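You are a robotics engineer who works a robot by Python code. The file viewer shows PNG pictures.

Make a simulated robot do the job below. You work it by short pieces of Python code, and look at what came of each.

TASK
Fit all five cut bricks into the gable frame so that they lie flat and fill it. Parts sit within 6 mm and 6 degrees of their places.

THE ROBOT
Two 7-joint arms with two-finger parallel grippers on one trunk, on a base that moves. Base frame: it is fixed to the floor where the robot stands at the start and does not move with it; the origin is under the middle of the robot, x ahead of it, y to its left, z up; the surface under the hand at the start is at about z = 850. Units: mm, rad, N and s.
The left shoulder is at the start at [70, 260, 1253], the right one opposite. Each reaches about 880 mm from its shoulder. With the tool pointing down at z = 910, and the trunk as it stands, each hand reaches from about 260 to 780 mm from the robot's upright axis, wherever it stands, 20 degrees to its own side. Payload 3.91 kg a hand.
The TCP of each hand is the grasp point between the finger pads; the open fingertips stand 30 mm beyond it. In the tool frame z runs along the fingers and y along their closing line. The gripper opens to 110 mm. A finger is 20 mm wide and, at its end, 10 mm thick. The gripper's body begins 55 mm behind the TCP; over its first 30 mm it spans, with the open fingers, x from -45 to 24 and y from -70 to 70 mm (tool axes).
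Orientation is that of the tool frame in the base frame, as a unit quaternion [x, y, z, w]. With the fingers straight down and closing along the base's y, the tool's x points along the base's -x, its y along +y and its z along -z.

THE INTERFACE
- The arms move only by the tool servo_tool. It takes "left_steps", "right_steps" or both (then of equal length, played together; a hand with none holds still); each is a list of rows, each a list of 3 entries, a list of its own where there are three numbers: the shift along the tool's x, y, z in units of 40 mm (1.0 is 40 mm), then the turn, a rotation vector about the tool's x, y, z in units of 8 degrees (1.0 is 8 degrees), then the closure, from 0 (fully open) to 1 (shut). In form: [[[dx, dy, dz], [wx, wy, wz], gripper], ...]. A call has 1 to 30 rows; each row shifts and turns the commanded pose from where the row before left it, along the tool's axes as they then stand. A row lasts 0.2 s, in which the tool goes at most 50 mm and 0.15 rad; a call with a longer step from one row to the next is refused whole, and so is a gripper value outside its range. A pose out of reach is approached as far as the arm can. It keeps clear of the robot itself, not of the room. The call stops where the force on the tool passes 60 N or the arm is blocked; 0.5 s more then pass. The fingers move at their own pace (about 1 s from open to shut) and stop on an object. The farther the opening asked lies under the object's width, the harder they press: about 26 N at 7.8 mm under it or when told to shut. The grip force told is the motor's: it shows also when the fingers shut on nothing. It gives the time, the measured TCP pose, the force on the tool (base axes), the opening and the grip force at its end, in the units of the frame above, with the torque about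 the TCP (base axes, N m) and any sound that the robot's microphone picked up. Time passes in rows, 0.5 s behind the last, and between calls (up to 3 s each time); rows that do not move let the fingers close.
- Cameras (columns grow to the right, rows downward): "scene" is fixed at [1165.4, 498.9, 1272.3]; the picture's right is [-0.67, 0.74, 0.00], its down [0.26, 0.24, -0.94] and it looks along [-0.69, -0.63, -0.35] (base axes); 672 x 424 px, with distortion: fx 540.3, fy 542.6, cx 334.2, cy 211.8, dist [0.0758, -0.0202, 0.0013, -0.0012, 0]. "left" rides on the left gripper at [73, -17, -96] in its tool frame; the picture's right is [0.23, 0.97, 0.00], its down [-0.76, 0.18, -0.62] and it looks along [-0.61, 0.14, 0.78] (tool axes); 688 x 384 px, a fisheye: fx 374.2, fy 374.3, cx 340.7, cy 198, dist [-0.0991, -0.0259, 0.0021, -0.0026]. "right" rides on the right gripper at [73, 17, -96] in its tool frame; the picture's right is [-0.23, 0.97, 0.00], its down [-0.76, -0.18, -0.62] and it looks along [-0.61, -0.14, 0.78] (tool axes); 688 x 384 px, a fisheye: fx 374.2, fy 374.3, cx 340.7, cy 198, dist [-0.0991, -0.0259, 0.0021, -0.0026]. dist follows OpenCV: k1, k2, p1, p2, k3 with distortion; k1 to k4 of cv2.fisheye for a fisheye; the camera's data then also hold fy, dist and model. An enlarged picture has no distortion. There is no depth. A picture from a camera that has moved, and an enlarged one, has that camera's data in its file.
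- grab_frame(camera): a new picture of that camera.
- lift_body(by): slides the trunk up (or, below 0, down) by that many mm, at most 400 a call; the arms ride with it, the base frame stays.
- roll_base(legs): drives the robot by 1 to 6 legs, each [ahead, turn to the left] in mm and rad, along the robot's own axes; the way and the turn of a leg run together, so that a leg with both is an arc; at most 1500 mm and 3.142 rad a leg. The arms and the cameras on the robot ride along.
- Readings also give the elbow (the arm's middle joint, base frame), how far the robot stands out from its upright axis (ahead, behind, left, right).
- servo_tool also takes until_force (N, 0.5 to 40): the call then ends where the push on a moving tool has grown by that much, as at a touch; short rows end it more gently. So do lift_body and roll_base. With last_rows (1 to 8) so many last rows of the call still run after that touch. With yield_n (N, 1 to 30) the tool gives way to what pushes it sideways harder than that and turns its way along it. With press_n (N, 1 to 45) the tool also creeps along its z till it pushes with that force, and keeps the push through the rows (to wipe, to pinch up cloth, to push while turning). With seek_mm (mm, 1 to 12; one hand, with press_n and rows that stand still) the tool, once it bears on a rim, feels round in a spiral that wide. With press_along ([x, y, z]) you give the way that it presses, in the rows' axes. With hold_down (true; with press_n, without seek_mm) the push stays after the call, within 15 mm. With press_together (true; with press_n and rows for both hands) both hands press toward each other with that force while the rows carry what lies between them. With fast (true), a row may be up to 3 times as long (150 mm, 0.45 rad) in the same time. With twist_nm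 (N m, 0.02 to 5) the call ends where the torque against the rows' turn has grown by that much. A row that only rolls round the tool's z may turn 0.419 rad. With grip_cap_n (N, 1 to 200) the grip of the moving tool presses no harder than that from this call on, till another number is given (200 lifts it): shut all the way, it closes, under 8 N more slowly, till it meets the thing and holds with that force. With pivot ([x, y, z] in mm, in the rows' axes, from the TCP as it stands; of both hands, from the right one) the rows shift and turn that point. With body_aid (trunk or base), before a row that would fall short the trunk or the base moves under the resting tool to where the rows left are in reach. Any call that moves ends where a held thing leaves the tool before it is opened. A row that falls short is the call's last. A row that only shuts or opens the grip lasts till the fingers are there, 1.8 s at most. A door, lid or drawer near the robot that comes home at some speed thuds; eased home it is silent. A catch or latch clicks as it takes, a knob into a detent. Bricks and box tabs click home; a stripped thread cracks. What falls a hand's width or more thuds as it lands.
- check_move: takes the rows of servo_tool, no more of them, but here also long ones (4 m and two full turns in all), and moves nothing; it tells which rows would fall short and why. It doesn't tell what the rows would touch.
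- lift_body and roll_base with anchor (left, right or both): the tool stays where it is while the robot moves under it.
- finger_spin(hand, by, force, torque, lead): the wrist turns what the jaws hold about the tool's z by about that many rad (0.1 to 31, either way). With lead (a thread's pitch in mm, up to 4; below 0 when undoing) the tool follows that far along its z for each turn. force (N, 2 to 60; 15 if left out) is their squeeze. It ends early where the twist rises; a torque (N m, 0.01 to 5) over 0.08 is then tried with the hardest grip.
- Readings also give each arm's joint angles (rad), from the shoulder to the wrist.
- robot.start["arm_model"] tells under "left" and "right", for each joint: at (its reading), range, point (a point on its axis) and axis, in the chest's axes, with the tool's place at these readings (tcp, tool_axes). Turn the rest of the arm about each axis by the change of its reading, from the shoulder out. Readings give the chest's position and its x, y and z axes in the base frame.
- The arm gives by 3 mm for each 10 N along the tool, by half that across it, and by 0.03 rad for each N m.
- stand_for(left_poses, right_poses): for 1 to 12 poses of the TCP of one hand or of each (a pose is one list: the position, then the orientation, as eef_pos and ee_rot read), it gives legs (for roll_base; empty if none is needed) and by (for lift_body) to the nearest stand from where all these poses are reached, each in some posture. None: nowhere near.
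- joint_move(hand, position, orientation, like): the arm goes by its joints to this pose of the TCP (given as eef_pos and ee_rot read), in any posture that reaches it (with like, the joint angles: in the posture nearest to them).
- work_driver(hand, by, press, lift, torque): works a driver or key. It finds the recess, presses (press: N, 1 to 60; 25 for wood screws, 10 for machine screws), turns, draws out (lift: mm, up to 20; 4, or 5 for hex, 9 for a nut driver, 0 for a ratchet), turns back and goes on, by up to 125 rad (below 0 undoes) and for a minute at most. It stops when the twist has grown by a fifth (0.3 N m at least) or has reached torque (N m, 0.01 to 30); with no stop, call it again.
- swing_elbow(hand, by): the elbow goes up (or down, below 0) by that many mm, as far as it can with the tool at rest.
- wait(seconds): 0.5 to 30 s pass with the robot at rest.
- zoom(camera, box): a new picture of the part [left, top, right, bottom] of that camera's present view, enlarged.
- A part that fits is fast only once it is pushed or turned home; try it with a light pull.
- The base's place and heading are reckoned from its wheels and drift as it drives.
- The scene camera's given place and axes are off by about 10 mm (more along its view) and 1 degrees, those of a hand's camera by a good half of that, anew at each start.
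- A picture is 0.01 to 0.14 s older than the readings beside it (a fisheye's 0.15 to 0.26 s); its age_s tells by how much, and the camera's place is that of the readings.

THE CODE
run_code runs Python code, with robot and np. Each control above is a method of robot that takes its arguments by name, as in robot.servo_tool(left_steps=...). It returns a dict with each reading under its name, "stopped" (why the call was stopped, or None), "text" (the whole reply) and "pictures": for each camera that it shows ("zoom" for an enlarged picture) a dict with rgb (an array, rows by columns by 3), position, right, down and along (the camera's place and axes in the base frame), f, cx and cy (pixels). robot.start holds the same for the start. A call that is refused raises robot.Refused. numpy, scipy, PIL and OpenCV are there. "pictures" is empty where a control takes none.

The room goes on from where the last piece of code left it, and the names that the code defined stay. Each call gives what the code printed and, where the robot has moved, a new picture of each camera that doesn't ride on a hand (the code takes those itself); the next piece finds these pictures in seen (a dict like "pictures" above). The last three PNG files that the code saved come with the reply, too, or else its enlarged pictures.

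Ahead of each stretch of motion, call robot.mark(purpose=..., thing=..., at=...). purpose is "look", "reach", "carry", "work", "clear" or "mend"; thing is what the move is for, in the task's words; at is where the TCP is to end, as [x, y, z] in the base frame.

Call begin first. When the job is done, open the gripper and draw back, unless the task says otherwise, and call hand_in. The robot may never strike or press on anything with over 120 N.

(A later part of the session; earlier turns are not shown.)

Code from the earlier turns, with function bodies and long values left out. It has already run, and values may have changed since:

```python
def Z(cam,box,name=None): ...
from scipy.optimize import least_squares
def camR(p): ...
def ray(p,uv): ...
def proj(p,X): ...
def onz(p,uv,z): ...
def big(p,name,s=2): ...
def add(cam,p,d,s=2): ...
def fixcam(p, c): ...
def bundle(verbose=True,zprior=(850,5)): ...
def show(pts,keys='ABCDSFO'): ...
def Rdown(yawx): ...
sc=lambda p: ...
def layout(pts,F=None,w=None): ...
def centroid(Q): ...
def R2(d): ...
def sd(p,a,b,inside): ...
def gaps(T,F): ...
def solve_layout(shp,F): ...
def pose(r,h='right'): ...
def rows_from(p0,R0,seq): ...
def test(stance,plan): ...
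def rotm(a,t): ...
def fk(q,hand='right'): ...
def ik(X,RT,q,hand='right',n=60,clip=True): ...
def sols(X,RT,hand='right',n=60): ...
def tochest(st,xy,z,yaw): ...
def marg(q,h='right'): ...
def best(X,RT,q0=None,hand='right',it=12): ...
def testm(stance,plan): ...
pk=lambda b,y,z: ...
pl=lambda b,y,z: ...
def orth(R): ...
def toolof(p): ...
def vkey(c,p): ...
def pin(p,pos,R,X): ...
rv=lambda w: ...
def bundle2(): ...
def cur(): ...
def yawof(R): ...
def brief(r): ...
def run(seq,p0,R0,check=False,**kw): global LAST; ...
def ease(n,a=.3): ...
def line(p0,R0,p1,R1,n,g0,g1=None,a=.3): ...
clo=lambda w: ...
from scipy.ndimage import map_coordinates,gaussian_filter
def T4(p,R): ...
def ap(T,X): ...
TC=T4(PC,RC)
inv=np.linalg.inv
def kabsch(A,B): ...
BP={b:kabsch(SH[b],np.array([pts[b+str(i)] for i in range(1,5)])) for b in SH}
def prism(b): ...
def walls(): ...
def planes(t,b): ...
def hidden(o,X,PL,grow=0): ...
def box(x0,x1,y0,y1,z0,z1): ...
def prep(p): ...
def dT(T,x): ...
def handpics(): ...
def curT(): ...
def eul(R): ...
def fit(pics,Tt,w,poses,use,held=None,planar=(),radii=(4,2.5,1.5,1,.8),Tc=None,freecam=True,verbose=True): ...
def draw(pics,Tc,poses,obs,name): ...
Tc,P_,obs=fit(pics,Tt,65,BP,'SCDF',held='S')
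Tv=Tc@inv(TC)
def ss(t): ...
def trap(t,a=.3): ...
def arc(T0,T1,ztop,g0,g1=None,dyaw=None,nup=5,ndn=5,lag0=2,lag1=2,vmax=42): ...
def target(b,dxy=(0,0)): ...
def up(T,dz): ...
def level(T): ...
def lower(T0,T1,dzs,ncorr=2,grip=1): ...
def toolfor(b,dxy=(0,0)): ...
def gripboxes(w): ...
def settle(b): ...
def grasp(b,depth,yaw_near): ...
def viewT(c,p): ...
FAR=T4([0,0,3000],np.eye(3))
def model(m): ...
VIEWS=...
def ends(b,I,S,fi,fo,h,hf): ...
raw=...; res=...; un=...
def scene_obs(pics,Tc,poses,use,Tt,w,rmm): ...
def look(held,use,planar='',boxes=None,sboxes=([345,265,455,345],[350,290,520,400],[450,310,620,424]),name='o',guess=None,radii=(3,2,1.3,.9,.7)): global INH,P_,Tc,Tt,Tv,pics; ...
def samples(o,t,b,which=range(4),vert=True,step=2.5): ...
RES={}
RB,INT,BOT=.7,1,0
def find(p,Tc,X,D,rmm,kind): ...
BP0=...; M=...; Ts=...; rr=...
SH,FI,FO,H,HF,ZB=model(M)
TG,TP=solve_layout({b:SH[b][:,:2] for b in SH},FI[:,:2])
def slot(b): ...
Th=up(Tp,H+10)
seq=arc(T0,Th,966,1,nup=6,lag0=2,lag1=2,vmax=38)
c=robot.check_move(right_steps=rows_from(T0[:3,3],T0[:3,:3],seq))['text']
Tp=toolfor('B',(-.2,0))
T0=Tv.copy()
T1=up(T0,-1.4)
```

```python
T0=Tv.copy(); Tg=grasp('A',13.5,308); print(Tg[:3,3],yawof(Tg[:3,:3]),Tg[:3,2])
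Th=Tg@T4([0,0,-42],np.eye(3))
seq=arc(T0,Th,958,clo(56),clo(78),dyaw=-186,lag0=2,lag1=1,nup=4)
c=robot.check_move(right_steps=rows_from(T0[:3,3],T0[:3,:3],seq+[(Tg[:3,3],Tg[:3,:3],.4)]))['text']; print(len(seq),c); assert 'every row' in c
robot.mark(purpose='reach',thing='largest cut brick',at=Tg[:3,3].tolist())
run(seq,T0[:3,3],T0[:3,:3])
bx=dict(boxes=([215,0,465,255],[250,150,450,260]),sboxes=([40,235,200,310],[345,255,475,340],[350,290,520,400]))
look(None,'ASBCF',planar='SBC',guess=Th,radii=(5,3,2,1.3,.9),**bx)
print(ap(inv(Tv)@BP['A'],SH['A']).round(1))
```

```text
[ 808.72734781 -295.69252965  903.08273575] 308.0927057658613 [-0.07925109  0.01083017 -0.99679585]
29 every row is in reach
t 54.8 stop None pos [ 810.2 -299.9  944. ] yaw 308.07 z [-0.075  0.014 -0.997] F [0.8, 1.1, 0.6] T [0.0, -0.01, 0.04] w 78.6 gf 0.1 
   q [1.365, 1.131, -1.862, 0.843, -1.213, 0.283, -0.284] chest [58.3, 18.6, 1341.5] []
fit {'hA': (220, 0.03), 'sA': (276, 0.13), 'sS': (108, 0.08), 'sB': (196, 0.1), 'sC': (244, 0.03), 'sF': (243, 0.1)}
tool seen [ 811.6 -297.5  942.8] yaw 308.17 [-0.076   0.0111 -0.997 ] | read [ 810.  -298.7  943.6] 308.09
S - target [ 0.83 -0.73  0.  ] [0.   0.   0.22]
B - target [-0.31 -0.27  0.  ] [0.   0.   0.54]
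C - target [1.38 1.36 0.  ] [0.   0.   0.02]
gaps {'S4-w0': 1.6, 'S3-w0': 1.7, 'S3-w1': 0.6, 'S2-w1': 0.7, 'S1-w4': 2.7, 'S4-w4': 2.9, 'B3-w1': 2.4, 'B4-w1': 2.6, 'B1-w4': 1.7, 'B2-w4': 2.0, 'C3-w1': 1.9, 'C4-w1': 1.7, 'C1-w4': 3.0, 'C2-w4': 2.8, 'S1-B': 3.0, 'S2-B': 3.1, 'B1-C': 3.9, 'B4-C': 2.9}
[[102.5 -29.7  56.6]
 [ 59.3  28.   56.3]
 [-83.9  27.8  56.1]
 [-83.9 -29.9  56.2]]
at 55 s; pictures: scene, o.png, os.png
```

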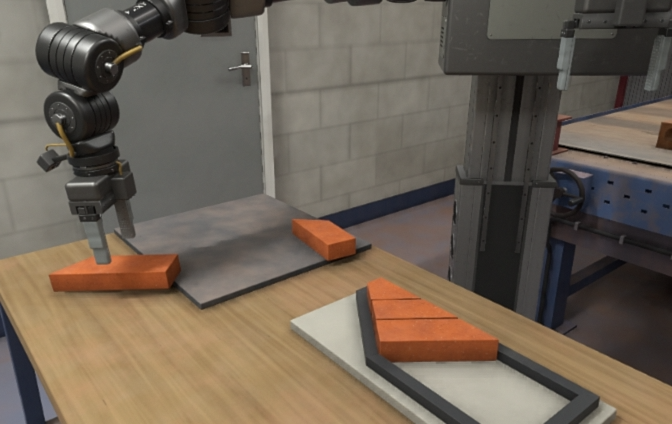

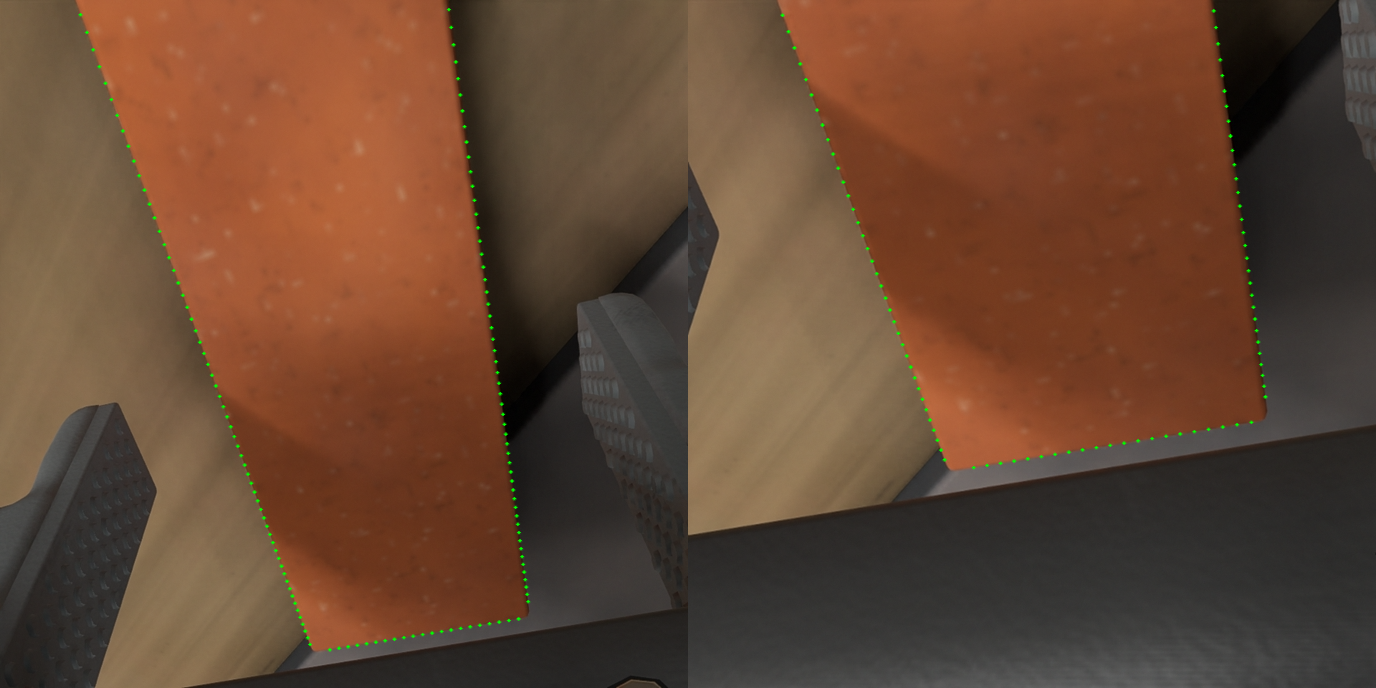

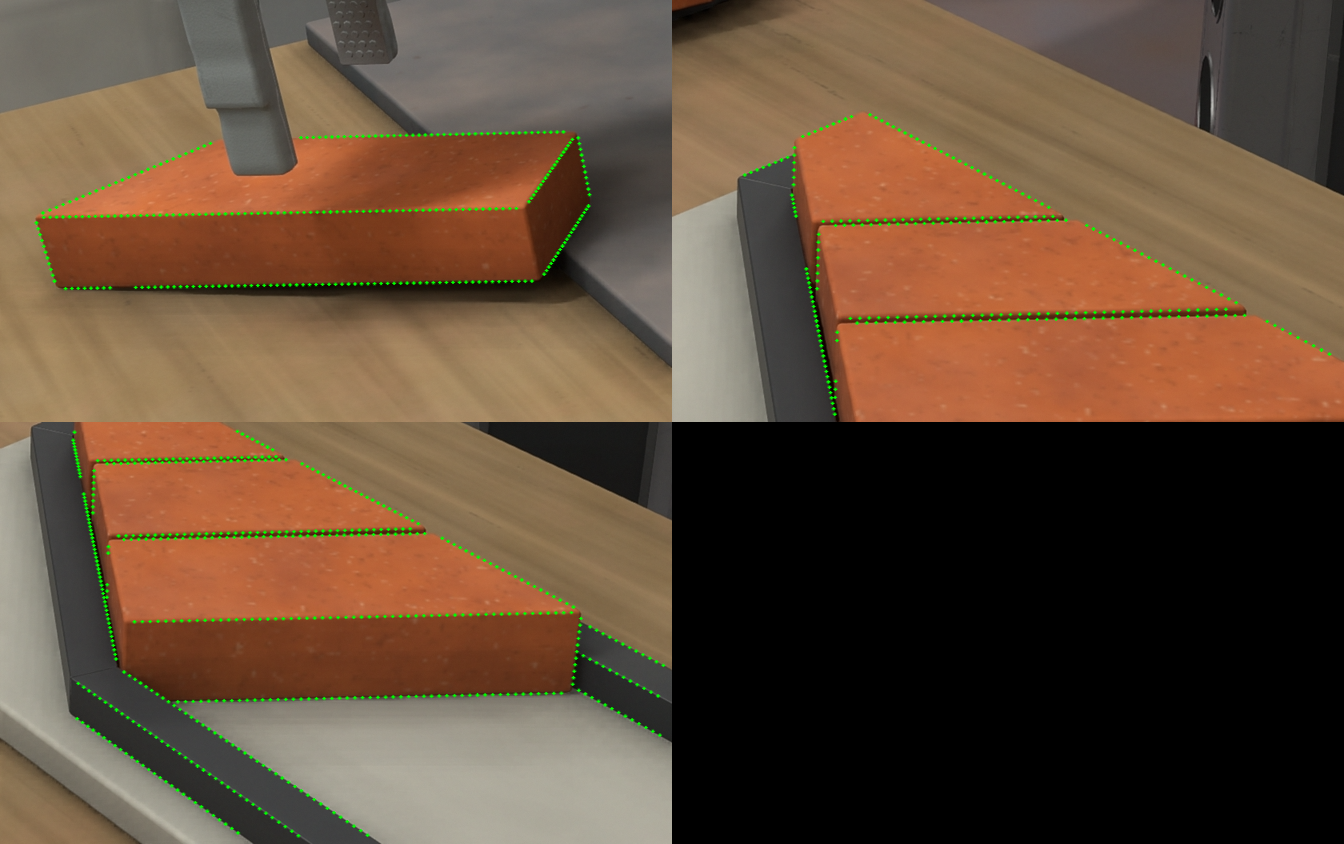

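```python
Tg=grasp('A',13,308); T0=Tv.copy(); pg,Rg=Tg[:3,3],Tg[:3,:3]
run(line(T0[:3,3],T0[:3,:3],pg,Rg,5,clo(78))+[(pg,Rg,clo(78)),(pg,Rg,1)],T0[:3,3],T0[:3,:3])
INH=inv(Tg)@BP['A']
look('A','AF',guess=Tg,**bx)
print('A moved',(P_['A'][:3,3]-BP['A'][:3,3]).round(1),eul(P_['A'][:3,:3]@BP['A'][:3,:3].T),'COM in hand',INH[:3,3])
```

```text
t 57.3 stop None pos [ 807.2 -296.   904.6] yaw 307.91 z [-0.077  0.015 -0.997] F [-1.1, -0.3, 1.4] T [0.0, 0.03, 0.03] w 57.6 gf 25.7 
   q [1.258, 1.084, -1.852, 0.78, -1.126, 0.319, -0.272] chest [58.1, 18.5, 1341.5] ['left_mean force: [0.1, -0.1, -0.01]', 'right_mean force: [0.19, 0.34, 0.65]']
fit {'hA': (95, 0.02), 'sA': (252, 0.11), 'sF': (251, 0.1)}
tool seen [ 808.  -296.5  903.1] yaw 308.09 [-0.0776  0.0121 -0.9969] | read [ 807.  -295.9  904.4] 307.90
in hand [[104.1, -29.1, 17.2], [61.0, 28.7, 17.1], [-82.2, 29.0, 17.2], [-82.3, -28.7, 17.4]]
S - target [ 0.83 -0.73  0.  ] [0.   0.   0.22]
B - target [-0.31 -0.27  0.  ] [0.   0.   0.54]
C - target [1.38 1.36 0.  ] [0.   0.   0.02]
gaps {'S4-w0': 1.6, 'S3-w0': 1.7, 'S3-w1': 0.6, 'S2-w1': 0.7, 'S1-w4': 2.7, 'S4-w4': 2.9, 'B3-w1': 2.4, 'B4-w1': 2.6, 'B1-w4': 1.7, 'B2-w4': 2.0, 'C3-w1': 1.9, 'C4-w1': 1.7, 'C1-w4': 3.0, 'C2-w4': 2.8, 'S1-B': 3.0, 'S2-B': 3.1, 'B1-C': 3.9, 'B4-C': 2.9}
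A moved [-0.4 -1.3 -0.7] [-0.03 -0.03  0.1 ] COM in hand [ 0.6198782  -1.28044095 17.23440524]
at 57 s; pictures: scene, o.png, os.png
```

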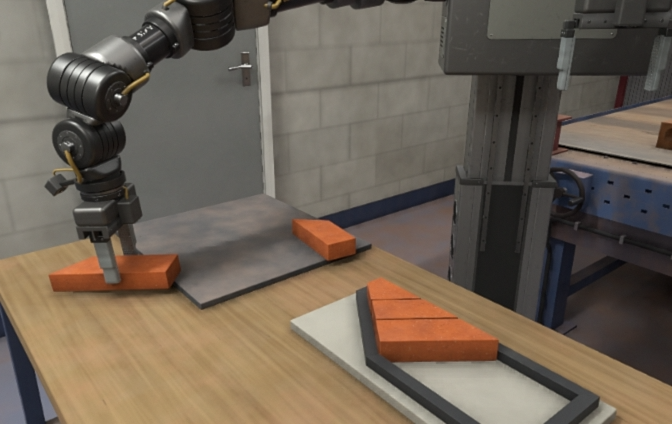

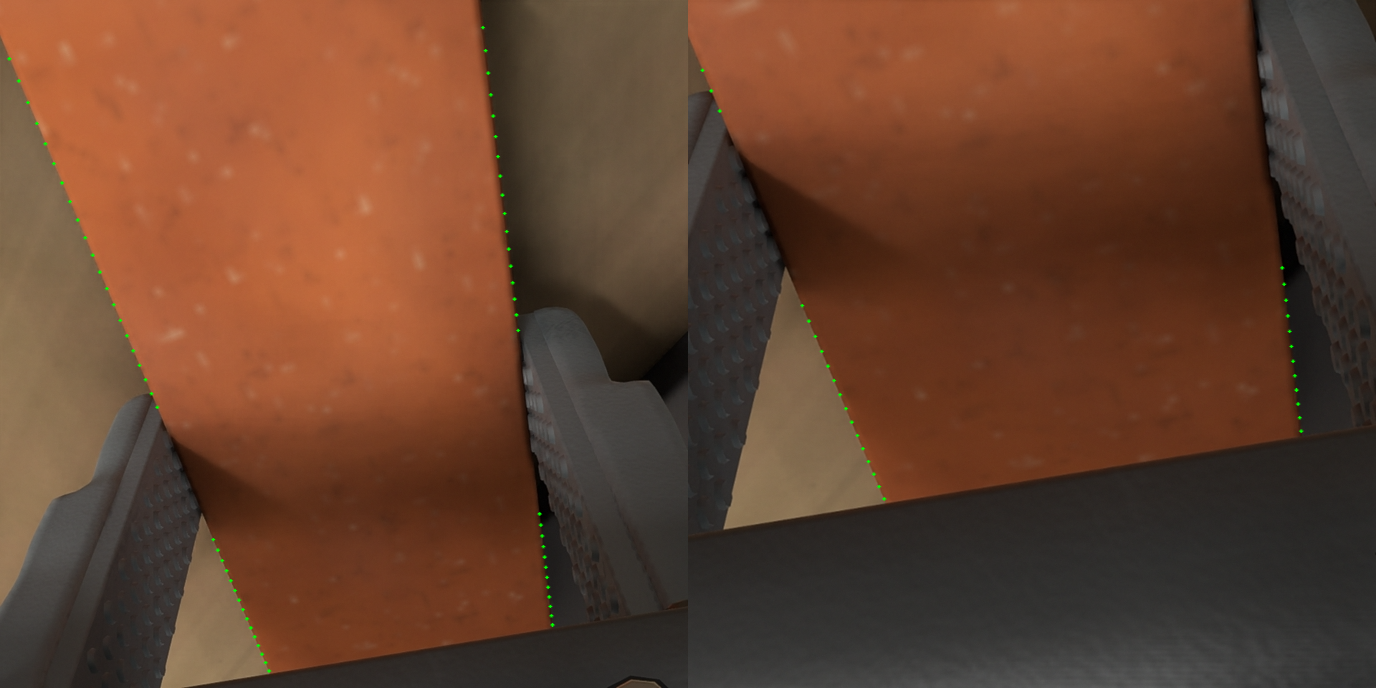

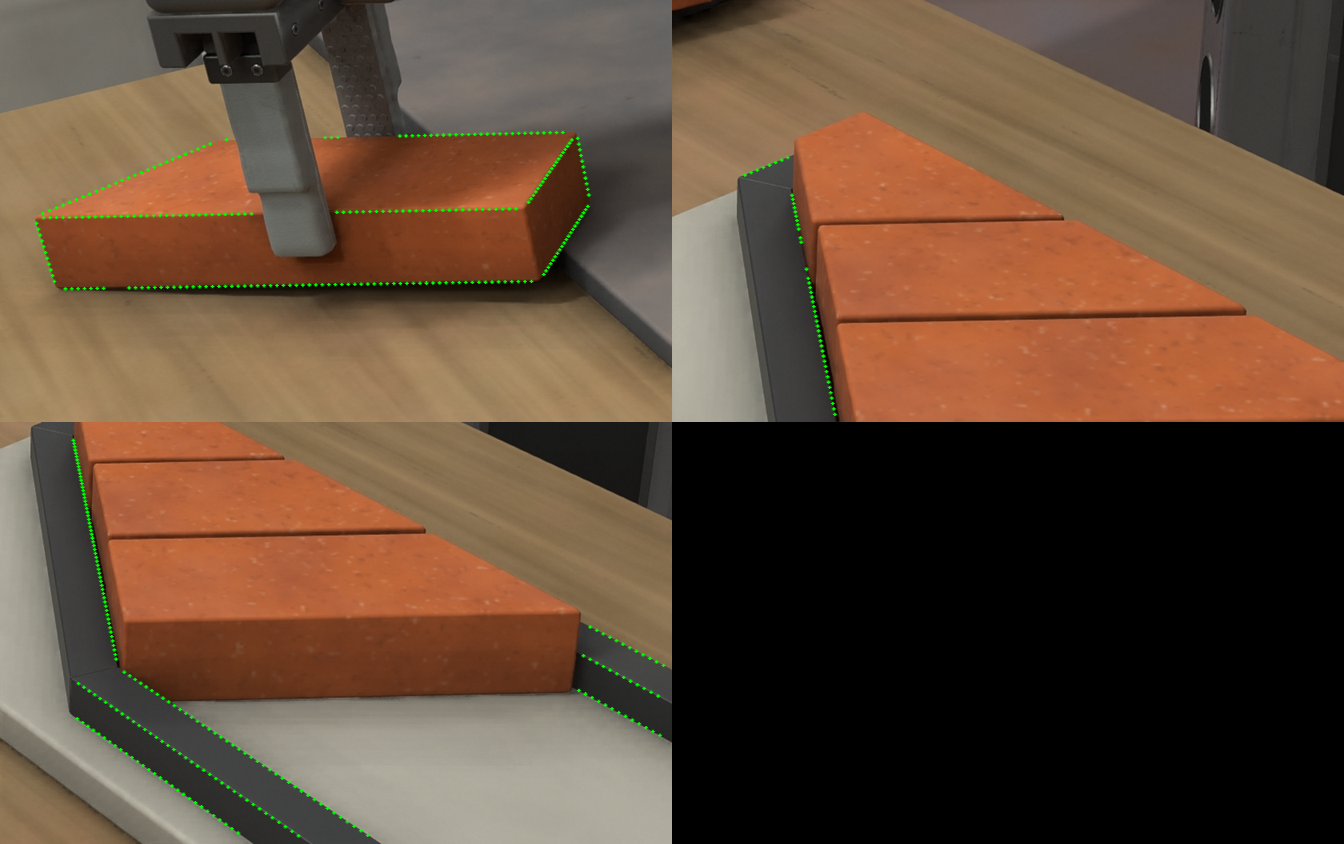

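```python
slot('A')
nC=R2(44.6)[:,0]
Tp=toolfor('A',nC*2.5); print(Tp[:3,3],yawof(Tp[:3,:3]))
T0=Tv.copy(); Th=up(Tp,H+10)
seq=arc(T0,Th,964,1,nup=6,lag0=2,lag1=2,vmax=40)
c=robot.check_move(right_steps=rows_from(T0[:3,3],T0[:3,:3],seq+[(Tp[:3,3],Tp[:3,:3],1)]))['text']; print(len(seq),c); assert 'every row' in c
robot.mark(purpose='carry',thing='largest cut brick',at=toolfor('A')[:3,3].tolist())
run(seq,T0[:3,3],T0[:3,:3])
bx=dict(boxes=([90,20,290,260],[215,0,465,255],[400,10,600,220]),sboxes=([345,265,475,350],[350,310,520,424],[450,310,620,424]))
look('A','ASBCF',**bx)
big(robot.grab_frame(camera='left')['pictures']['left'],'left')
```

```text
slot A [0.58 0.72 0.21] {'A3-w3': 1.3, 'A4-w3': 1.1, 'A4-w2': 1.6, 'A1-w2': 1.1, 'A1-C': 1.3, 'A2-C': 0.9}
[696.9640869  264.76689349 910.38647113] 261.4351092948061
25 every row is in reach
t 62.6 stop None pos [697.4 266.2 954.5] yaw 261.40 z [-0.007  0.005 -1.   ] F [0.8, 0.1, -5.6] T [-0.02, 0.0, 0.02] w 57.6 gf 26.1 
   q [1.445, 0.03, -1.943, 0.569, -1.251, 0.25, 1.374] chest [59.9, 18.9, 1341.1] []
fit {'hA': (123, 0.04), 'hC': (26, 0.05), 'hF': (142, 0.05), 'sA': (367, 0.09), 'sS': (61, 0.09), 'sB': (36, 0.06), 'sC': (38, 0.13), 'sF': (382, 0.09)}
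tool seen [698.8 266.5 952. ] yaw 261.55 [-0.0096  0.0055 -0.9999] | read [698.7 266.2 953.8] 261.38
in hand [[103.8, -29.1, 17.4], [60.7, 28.7, 17.0], [-82.5, 28.9, 17.3], [-82.6, -28.8, 17.8]]
S - target [ 0.83 -0.73  0.  ] [0.   0.   0.22]
B - target [-0.31 -0.27  0.  ] [0.   0.   0.54]
C - target [1.38 1.36 0.  ] [0.   0.   0.02]
A - target [ 3.54  3.87 41.46] [0.28 1.05 0.13]
gaps {'S4-w0': 1.6, 'S3-w0': 1.7, 'S3-w1': 0.6, 'S2-w1': 0.7, 'S1-w4': 2.7, 'S4-w4': 2.9, 'B3-w1': 2.4, 'B4-w1': 2.6, 'B1-w4': 1.7, 'B2-w4': 2.0, 'C3-w1': 1.9, 'C4-w1': 1.7, 'C1-w4': 3.0, 'C2-w4': 2.8, 'A3-w3': -3.1, 'A4-w3': -3.4, 'A4-w2': -0.6, 'A1-w2': -1.5, 'S1-B': 3.0, 'S2-B': 3.1, 'B1-C': 3.9, 'B4-C': 2.9, 'A1-C': 6.5, 'A2-C': 5.9}
at 63 s; pictures: scene, o.png, os.png, left.png
```

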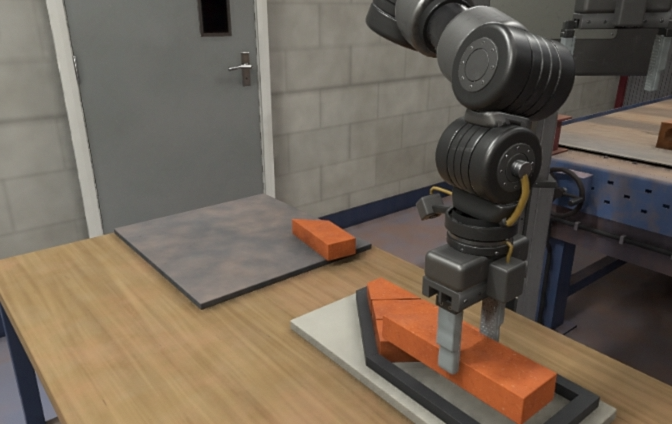

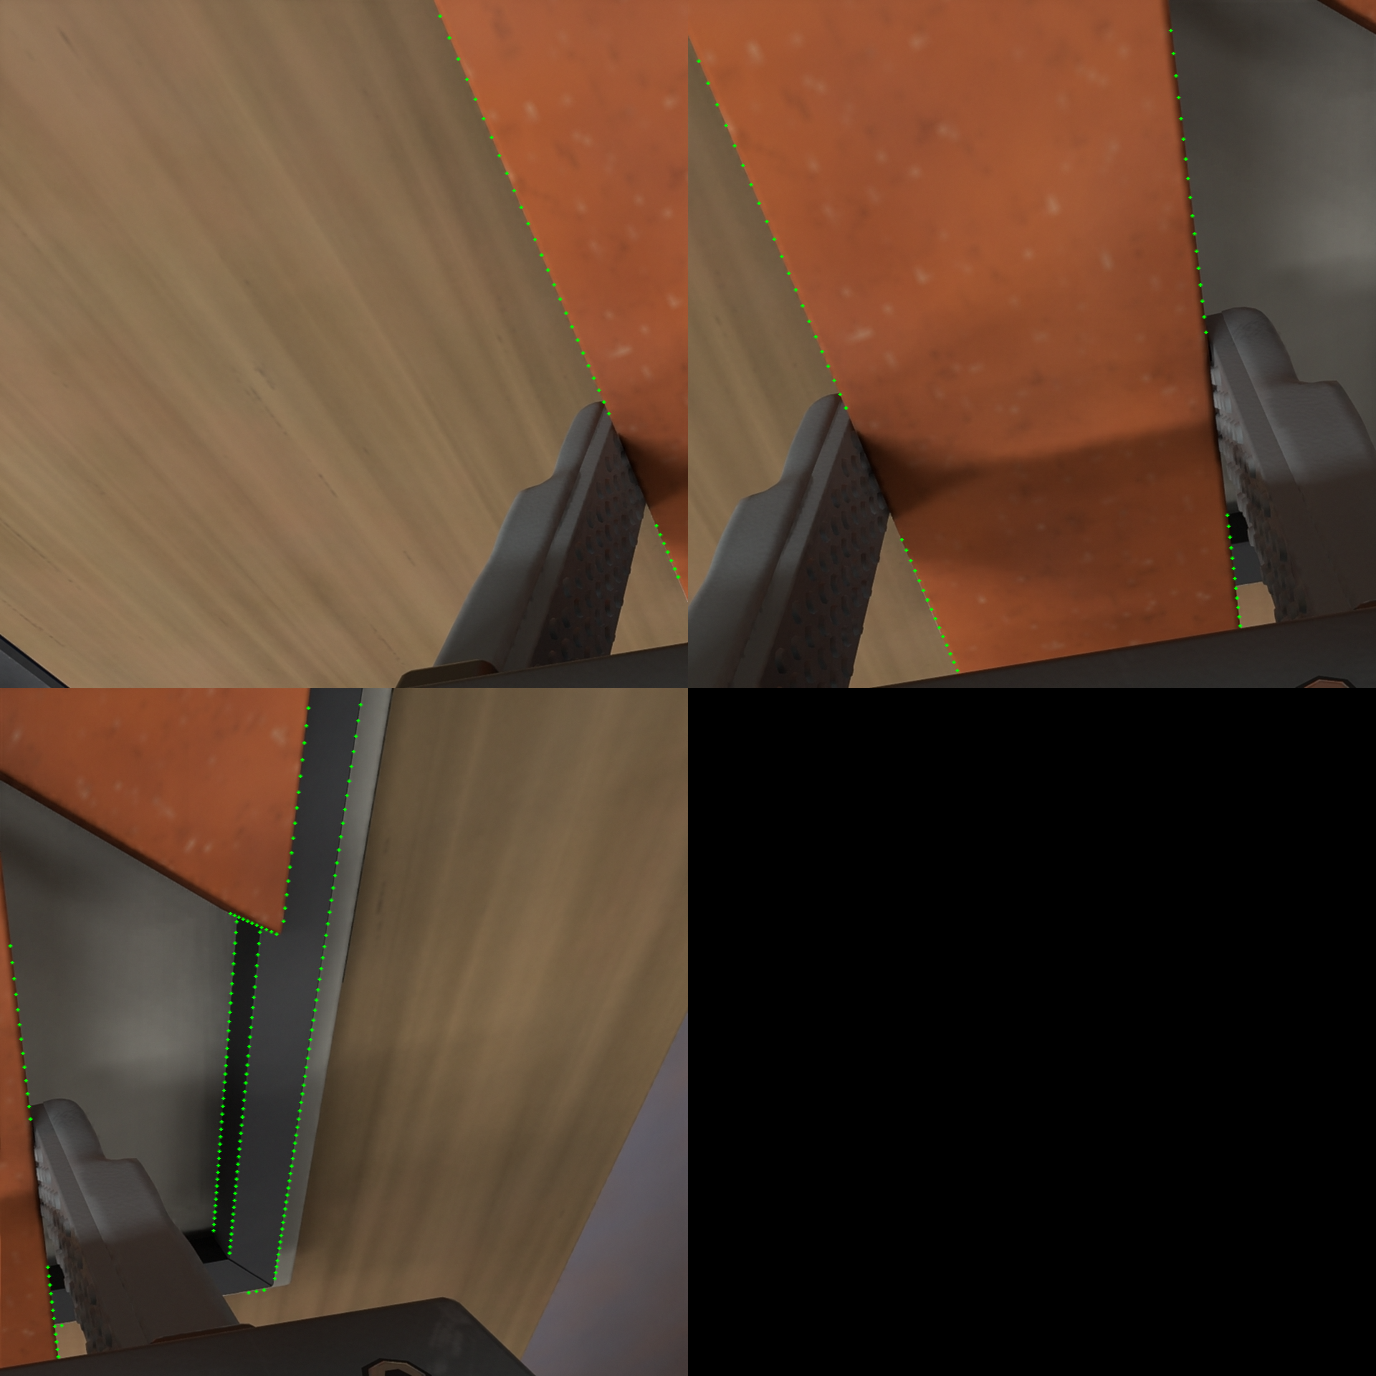

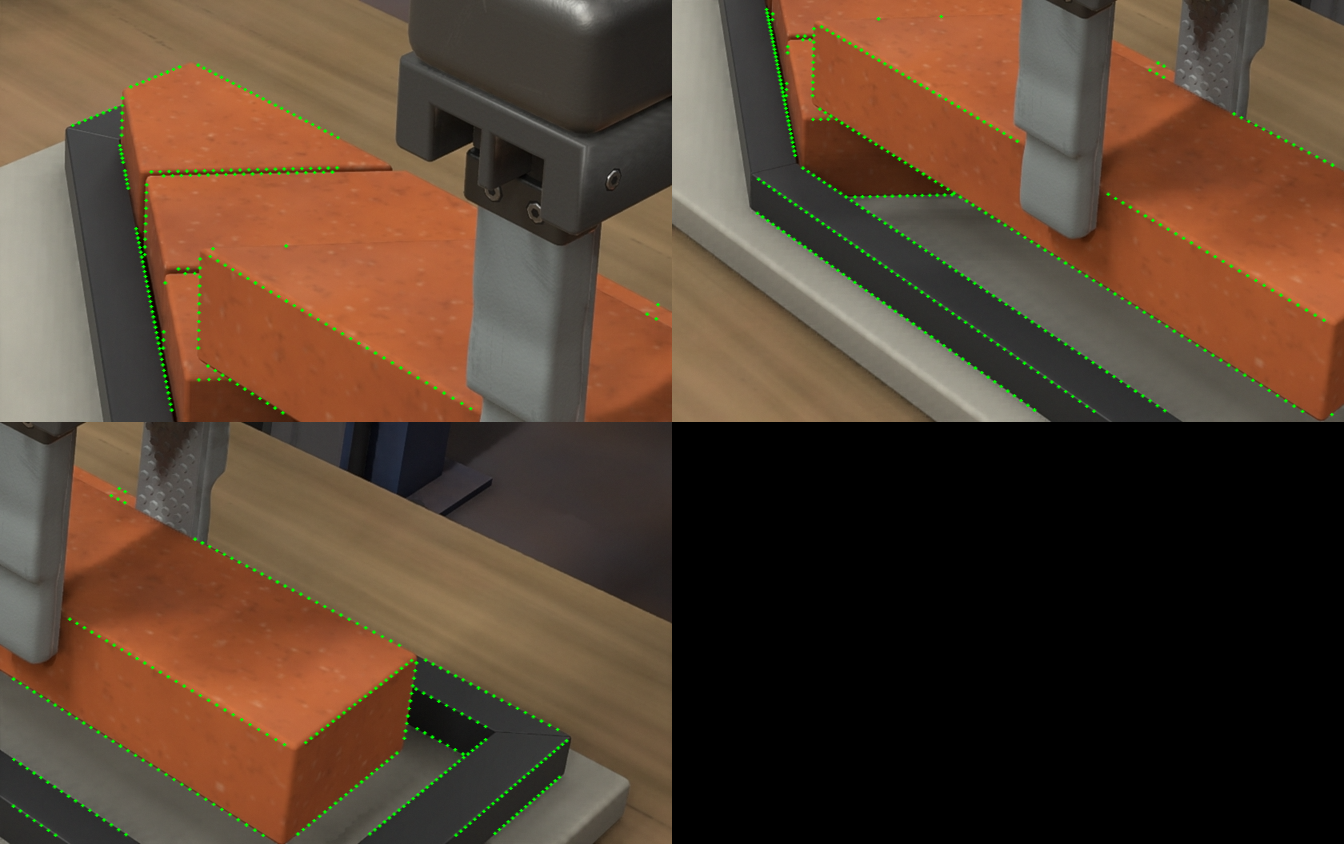

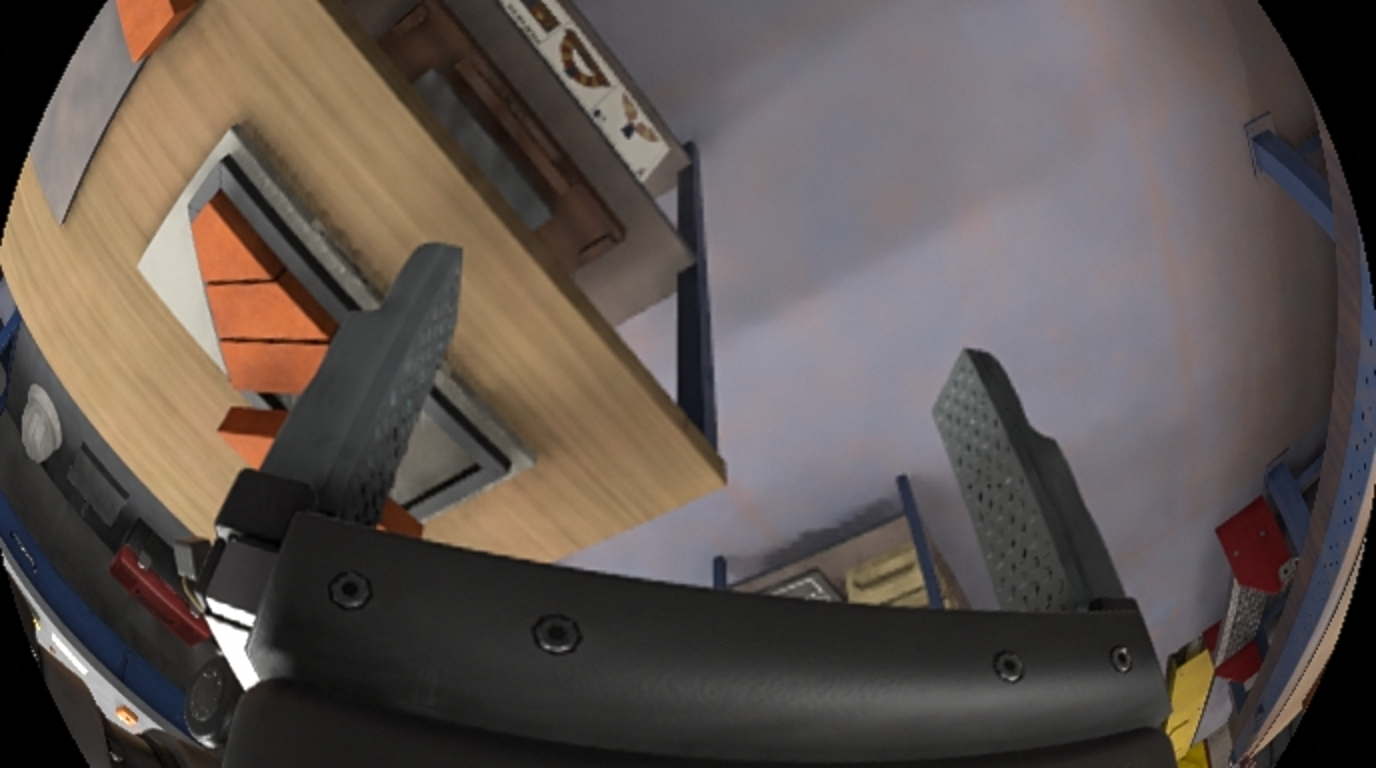

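```python
Tp=toolfor('A'); T0=Tv.copy()
seq=lower(T0,toolfor('A',nC*1.2),[4,4,4],ncorr=3)
Tm=T4(seq[-1][0],seq[-1][1]); seq+=lower(Tm,toolfor('A',-nC*.2),[4,4,3],ncorr=3)
run(seq,T0[:3,3],T0[:3,:3],until_force=5)
look('A','ASBCF',guess=T4(seq[-1][0],seq[-1][1]),**bx)
big(Z('left',[180,215,260,285]),'l')
```

```text
t 64.2 stop None pos [695.1 260.5 932.1] yaw 261.08 z [ 0.004 -0.002 -1.   ] F [-0.2, 0.1, -5.2] T [-0.01, 0.02, 0.01] w 57.6 gf 26.3 
   q [1.407, 0.03, -1.943, 0.567, -1.223, 0.215, 1.382] chest [59.8, 18.7, 1341.1] []
fit {'hA': (112, 0.08), 'hC': (27, 0.15), 'hF': (135, 0.06), 'sA': (310, 0.06), 'sS': (59, 0.1), 'sB': (68, 0.1), 'sC': (67, 0.04), 'sF': (404, 0.08)}
tool seen [695.7 262.6 929.9] yaw 261.21 [-0.0022 -0.001  -1.    ] | read [695.1 261.2 931.8] 261.06
in hand [[104.4, -29.2, 17.4], [61.4, 28.6, 17.2], [-81.8, 29.0, 17.7], [-82.0, -28.7, 18.0]]
S - target [ 0.83 -0.73  0.  ] [0.   0.   0.22]
B - target [-0.31 -0.27  0.  ] [0.   0.   0.54]
C - target [1.38 1.36 0.  ] [0.   0.   0.02]
A - target [ 0.47 -0.76 19.13] [-0.2   0.47 -0.17]
gaps {'S4-w0': 1.6, 'S3-w0': 1.7, 'S3-w1': 0.6, 'S2-w1': 0.7, 'S1-w4': 2.7, 'S4-w4': 2.9, 'B3-w1': 2.4, 'B4-w1': 2.6, 'B1-w4': 1.7, 'B2-w4': 2.0, 'C3-w1': 1.9, 'C4-w1': 1.7, 'C1-w4': 3.0, 'C2-w4': 2.8, 'A3-w3': 2.0, 'A4-w3': 2.0, 'A4-w2': 1.0, 'A1-w2': 1.1, 'S1-B': 3.0, 'S2-B': 3.1, 'B1-C': 3.9, 'B4-C': 2.9, 'A1-C': 0.7, 'A2-C': 0.5}
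at 64 s; pictures: scene, o.png, os.png, l.png
```

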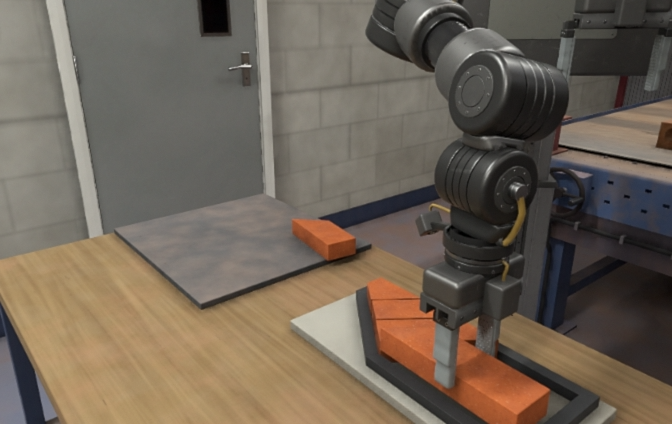

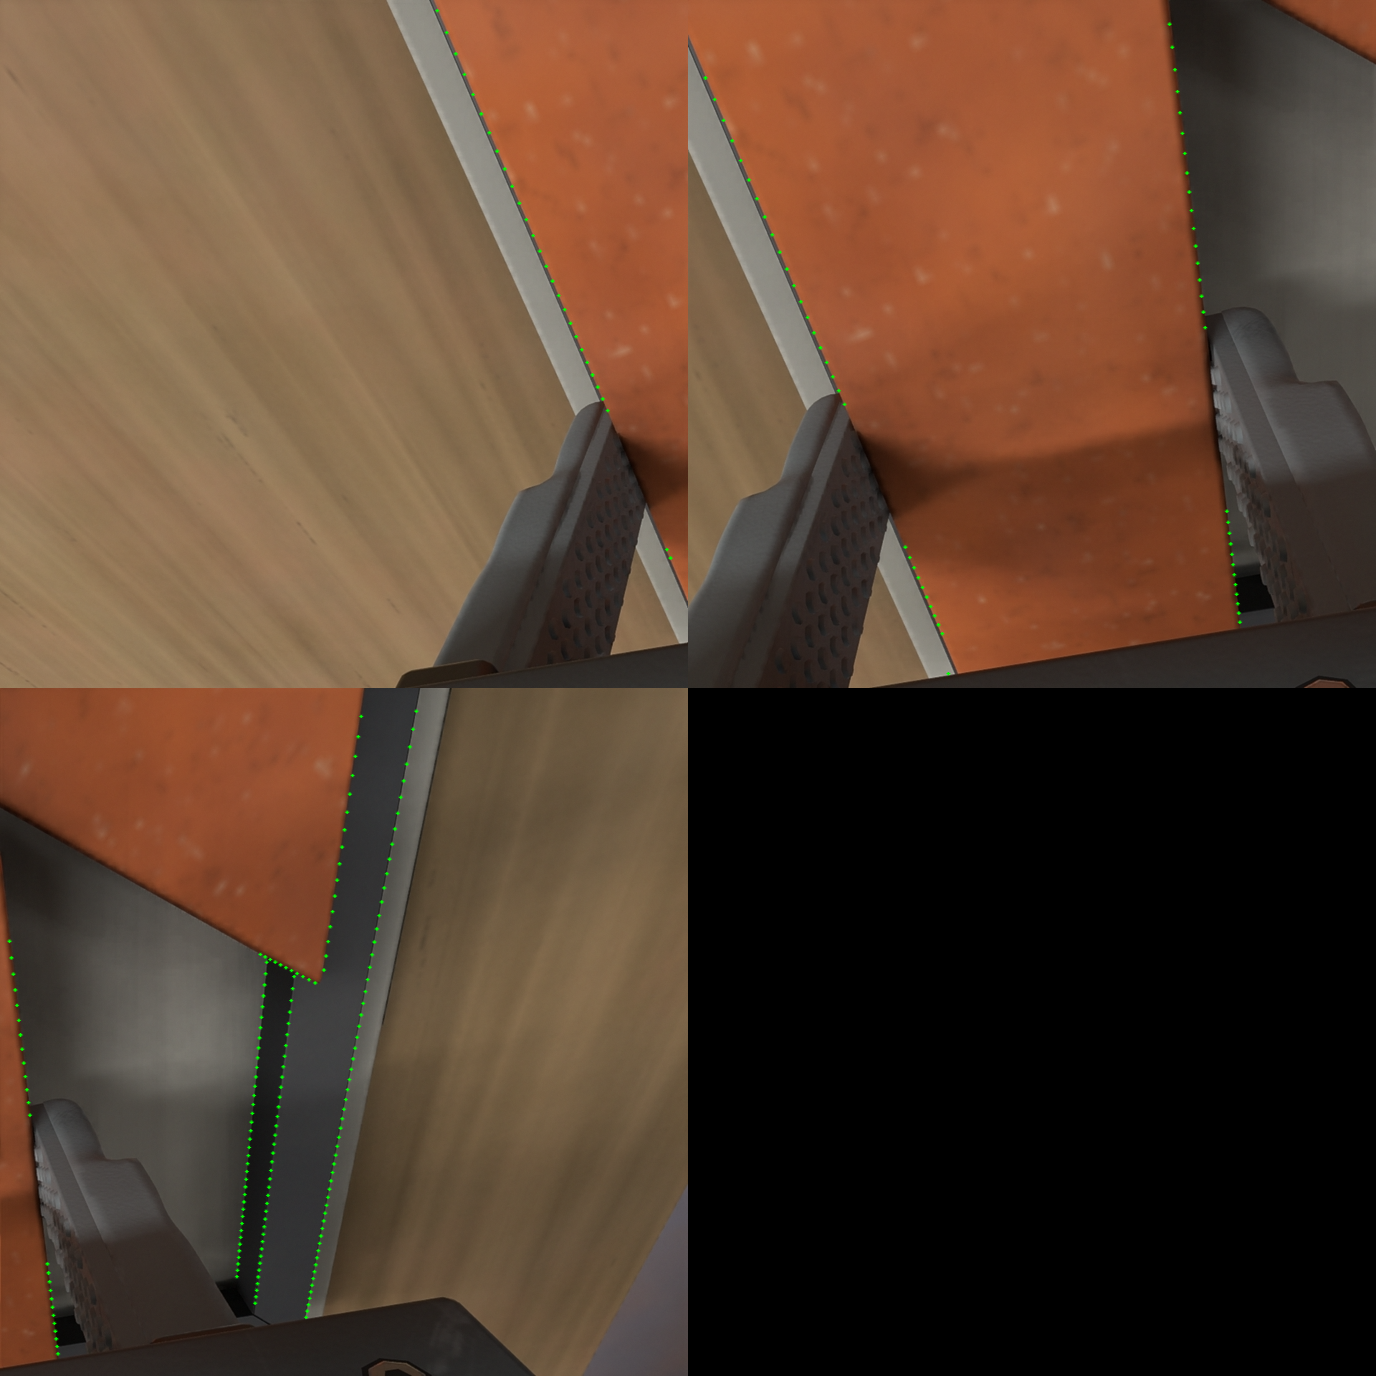

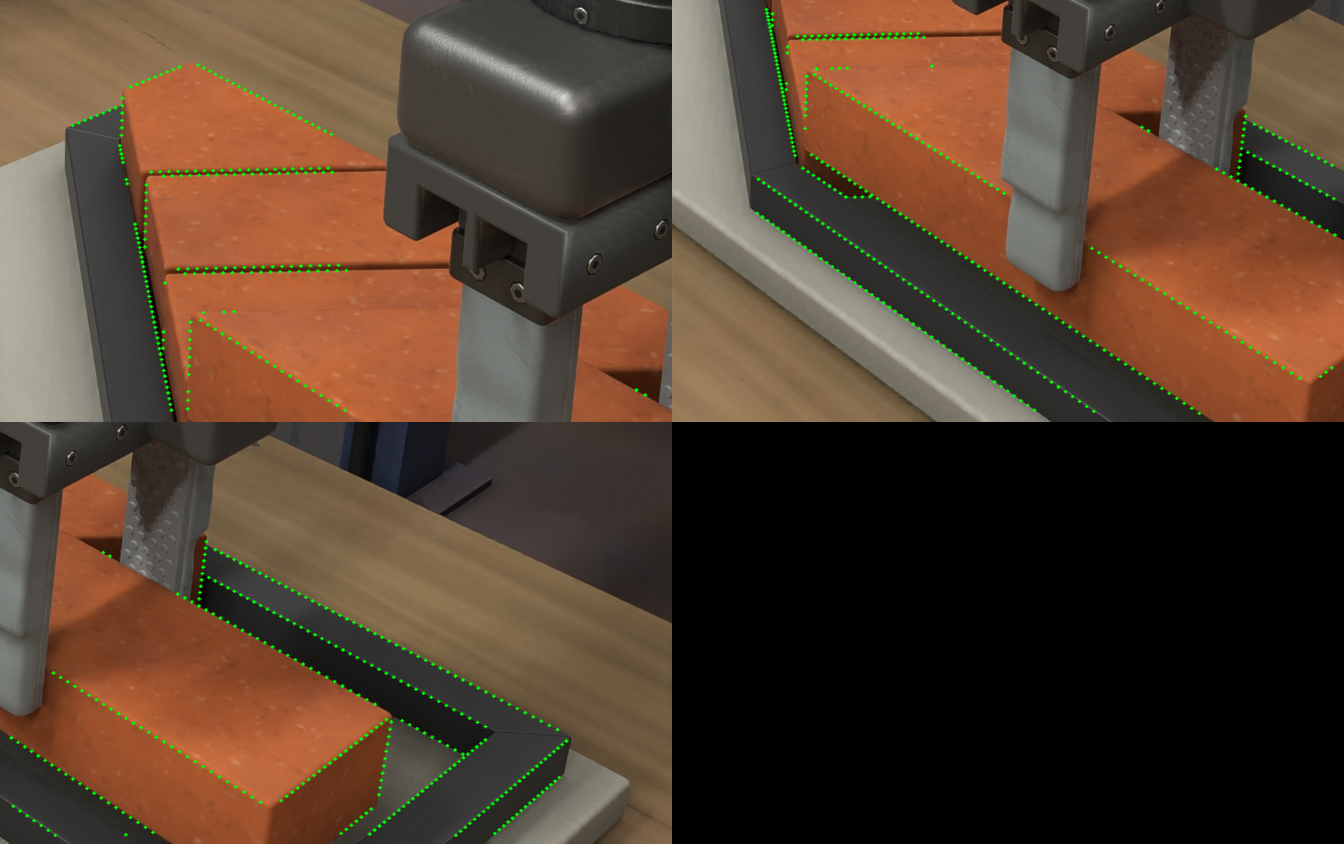

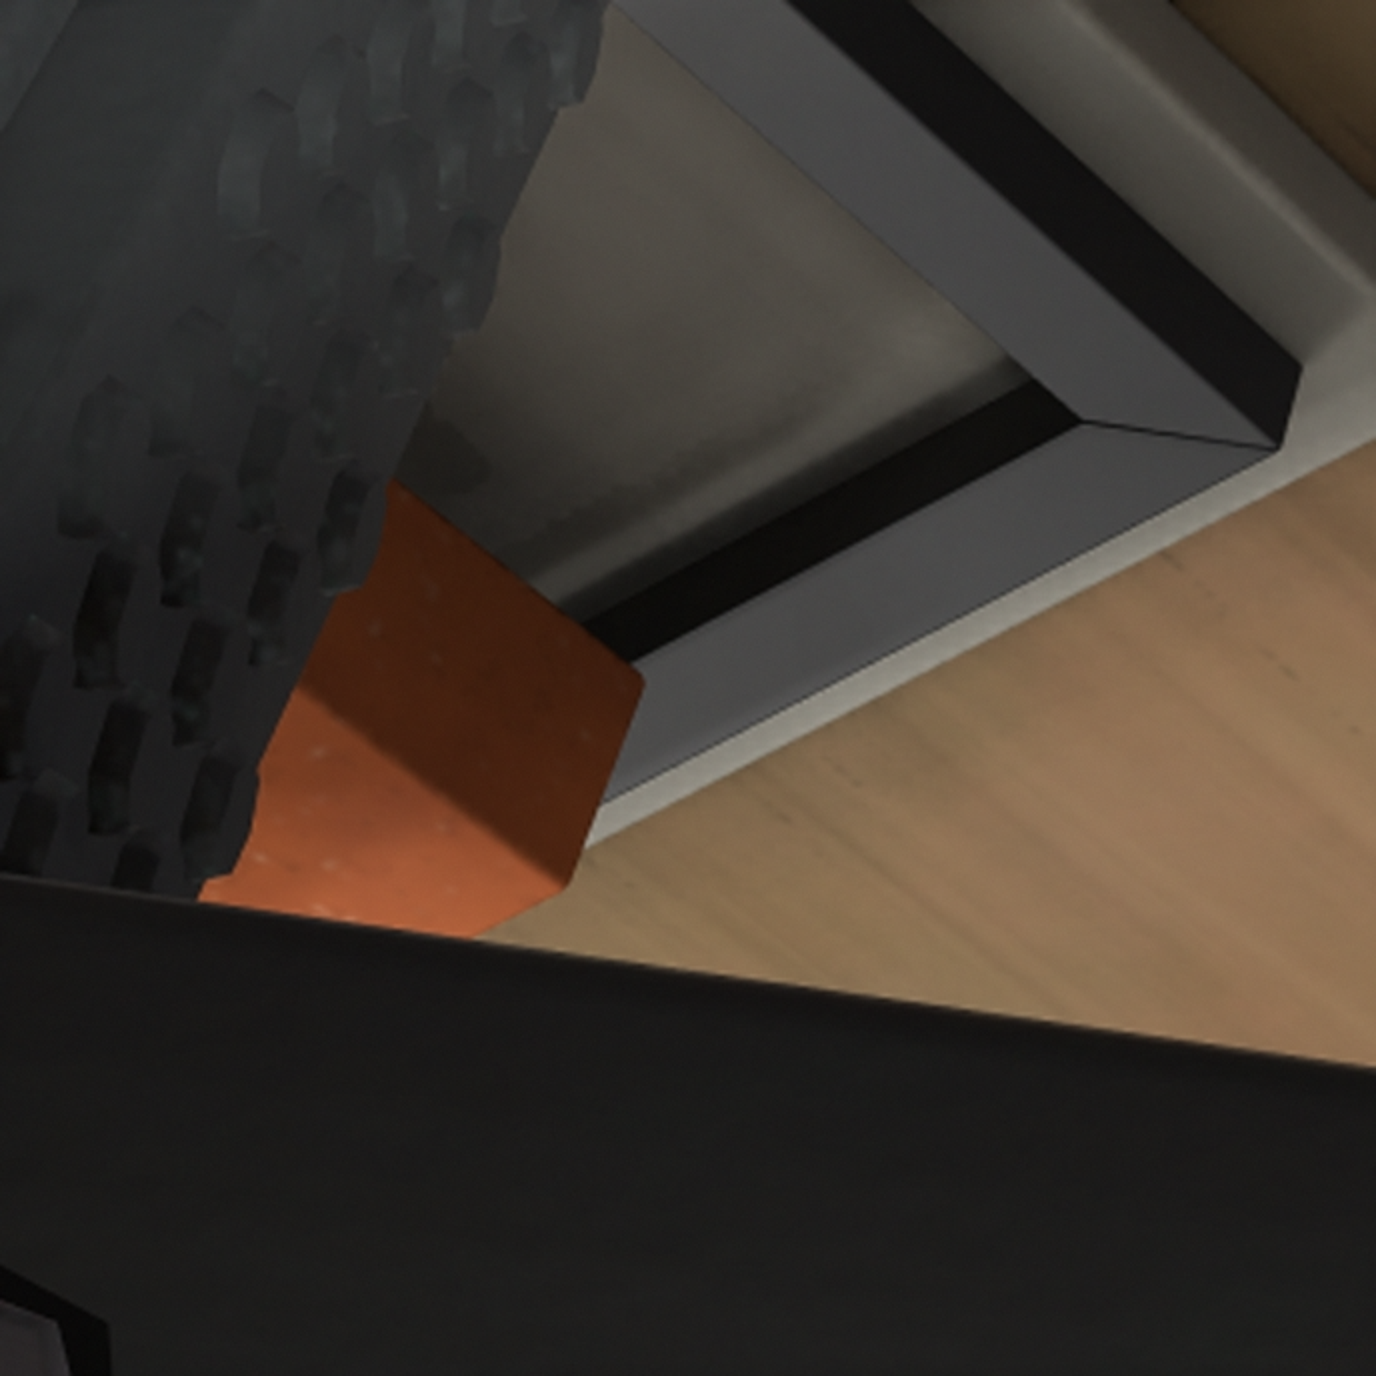

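```python
T0=Tv.copy(); T1=T0.copy(); T1[:2,3]+=[-.3,.2]
seq=lower(T0,T1,[3,3,3,4,3,1.5,1,1,1,1,1],ncorr=1)
run(seq,T0[:3,3],T0[:3,:3],until_force=6)
look('A','ASBCF',guess=up(T1,-19),**bx)
```

```text
t 67.1 stop stopped in row 11 (right hand): the force on the tool changed by as much as was asked; the commanded pose now lies on the row's line, as far along as the tool got pos [694.6 261.7 912.7] yaw 261.08 z [ 0.004 -0.002 -1.   ] F [-0.7, -0.6, -5.6] T [0.03, 0.04, -0.03] w 57.6 gf 26.4 
   q [1.367, -0.019, -2.0, 0.452, -1.189, 0.272, 1.346] chest [59.4, 18.8, 1341.1] []
fit {'hA': (125, 0.03), 'hC': (27, 0.02), 'hF': (184, 0.03), 'sA': (194, 0.04), 'sS': (59, 0.11), 'sB': (63, 0.1), 'sC': (42, 0.04), 'sF': (436, 0.08)}
tool seen [696.2 262.7 910.4] yaw 261.33 [ 0.0011 -0.0011 -1.    ] | read [695.5 261.7 912.7] 261.09
in hand [[103.4, -29.0, 17.3], [60.2, 28.8, 17.1], [-83.0, 28.8, 17.0], [-83.0, -28.9, 17.2]]
S - target [ 0.83 -0.73  0.  ] [0.   0.   0.22]
B - target [-0.31 -0.27  0.  ] [0.   0.   0.54]
C - target [1.38 1.36 0.  ] [0.   0.   0.02]
A - target [1.27 0.45 0.11] [-0.    0.15 -0.19]
gaps {'S4-w0': 1.6, 'S3-w0': 1.7, 'S3-w1': 0.6, 'S2-w1': 0.7, 'S1-w4': 2.7, 'S4-w4': 2.9, 'B3-w1': 2.4, 'B4-w1': 2.6, 'B1-w4': 1.7, 'B2-w4': 2.0, 'C3-w1': 1.9, 'C4-w1': 1.7, 'C1-w4': 3.0, 'C2-w4': 2.8, 'A3-w3': 0.5, 'A4-w3': 0.6, 'A4-w2': 0.2, 'A1-w2': 0.4, 'S1-B': 3.0, 'S2-B': 3.1, 'B1-C': 3.9, 'B4-C': 2.9, 'A1-C': 2.2, 'A2-C': 2.0}
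at 67 s; pictures: scene, o.png, os.png
```

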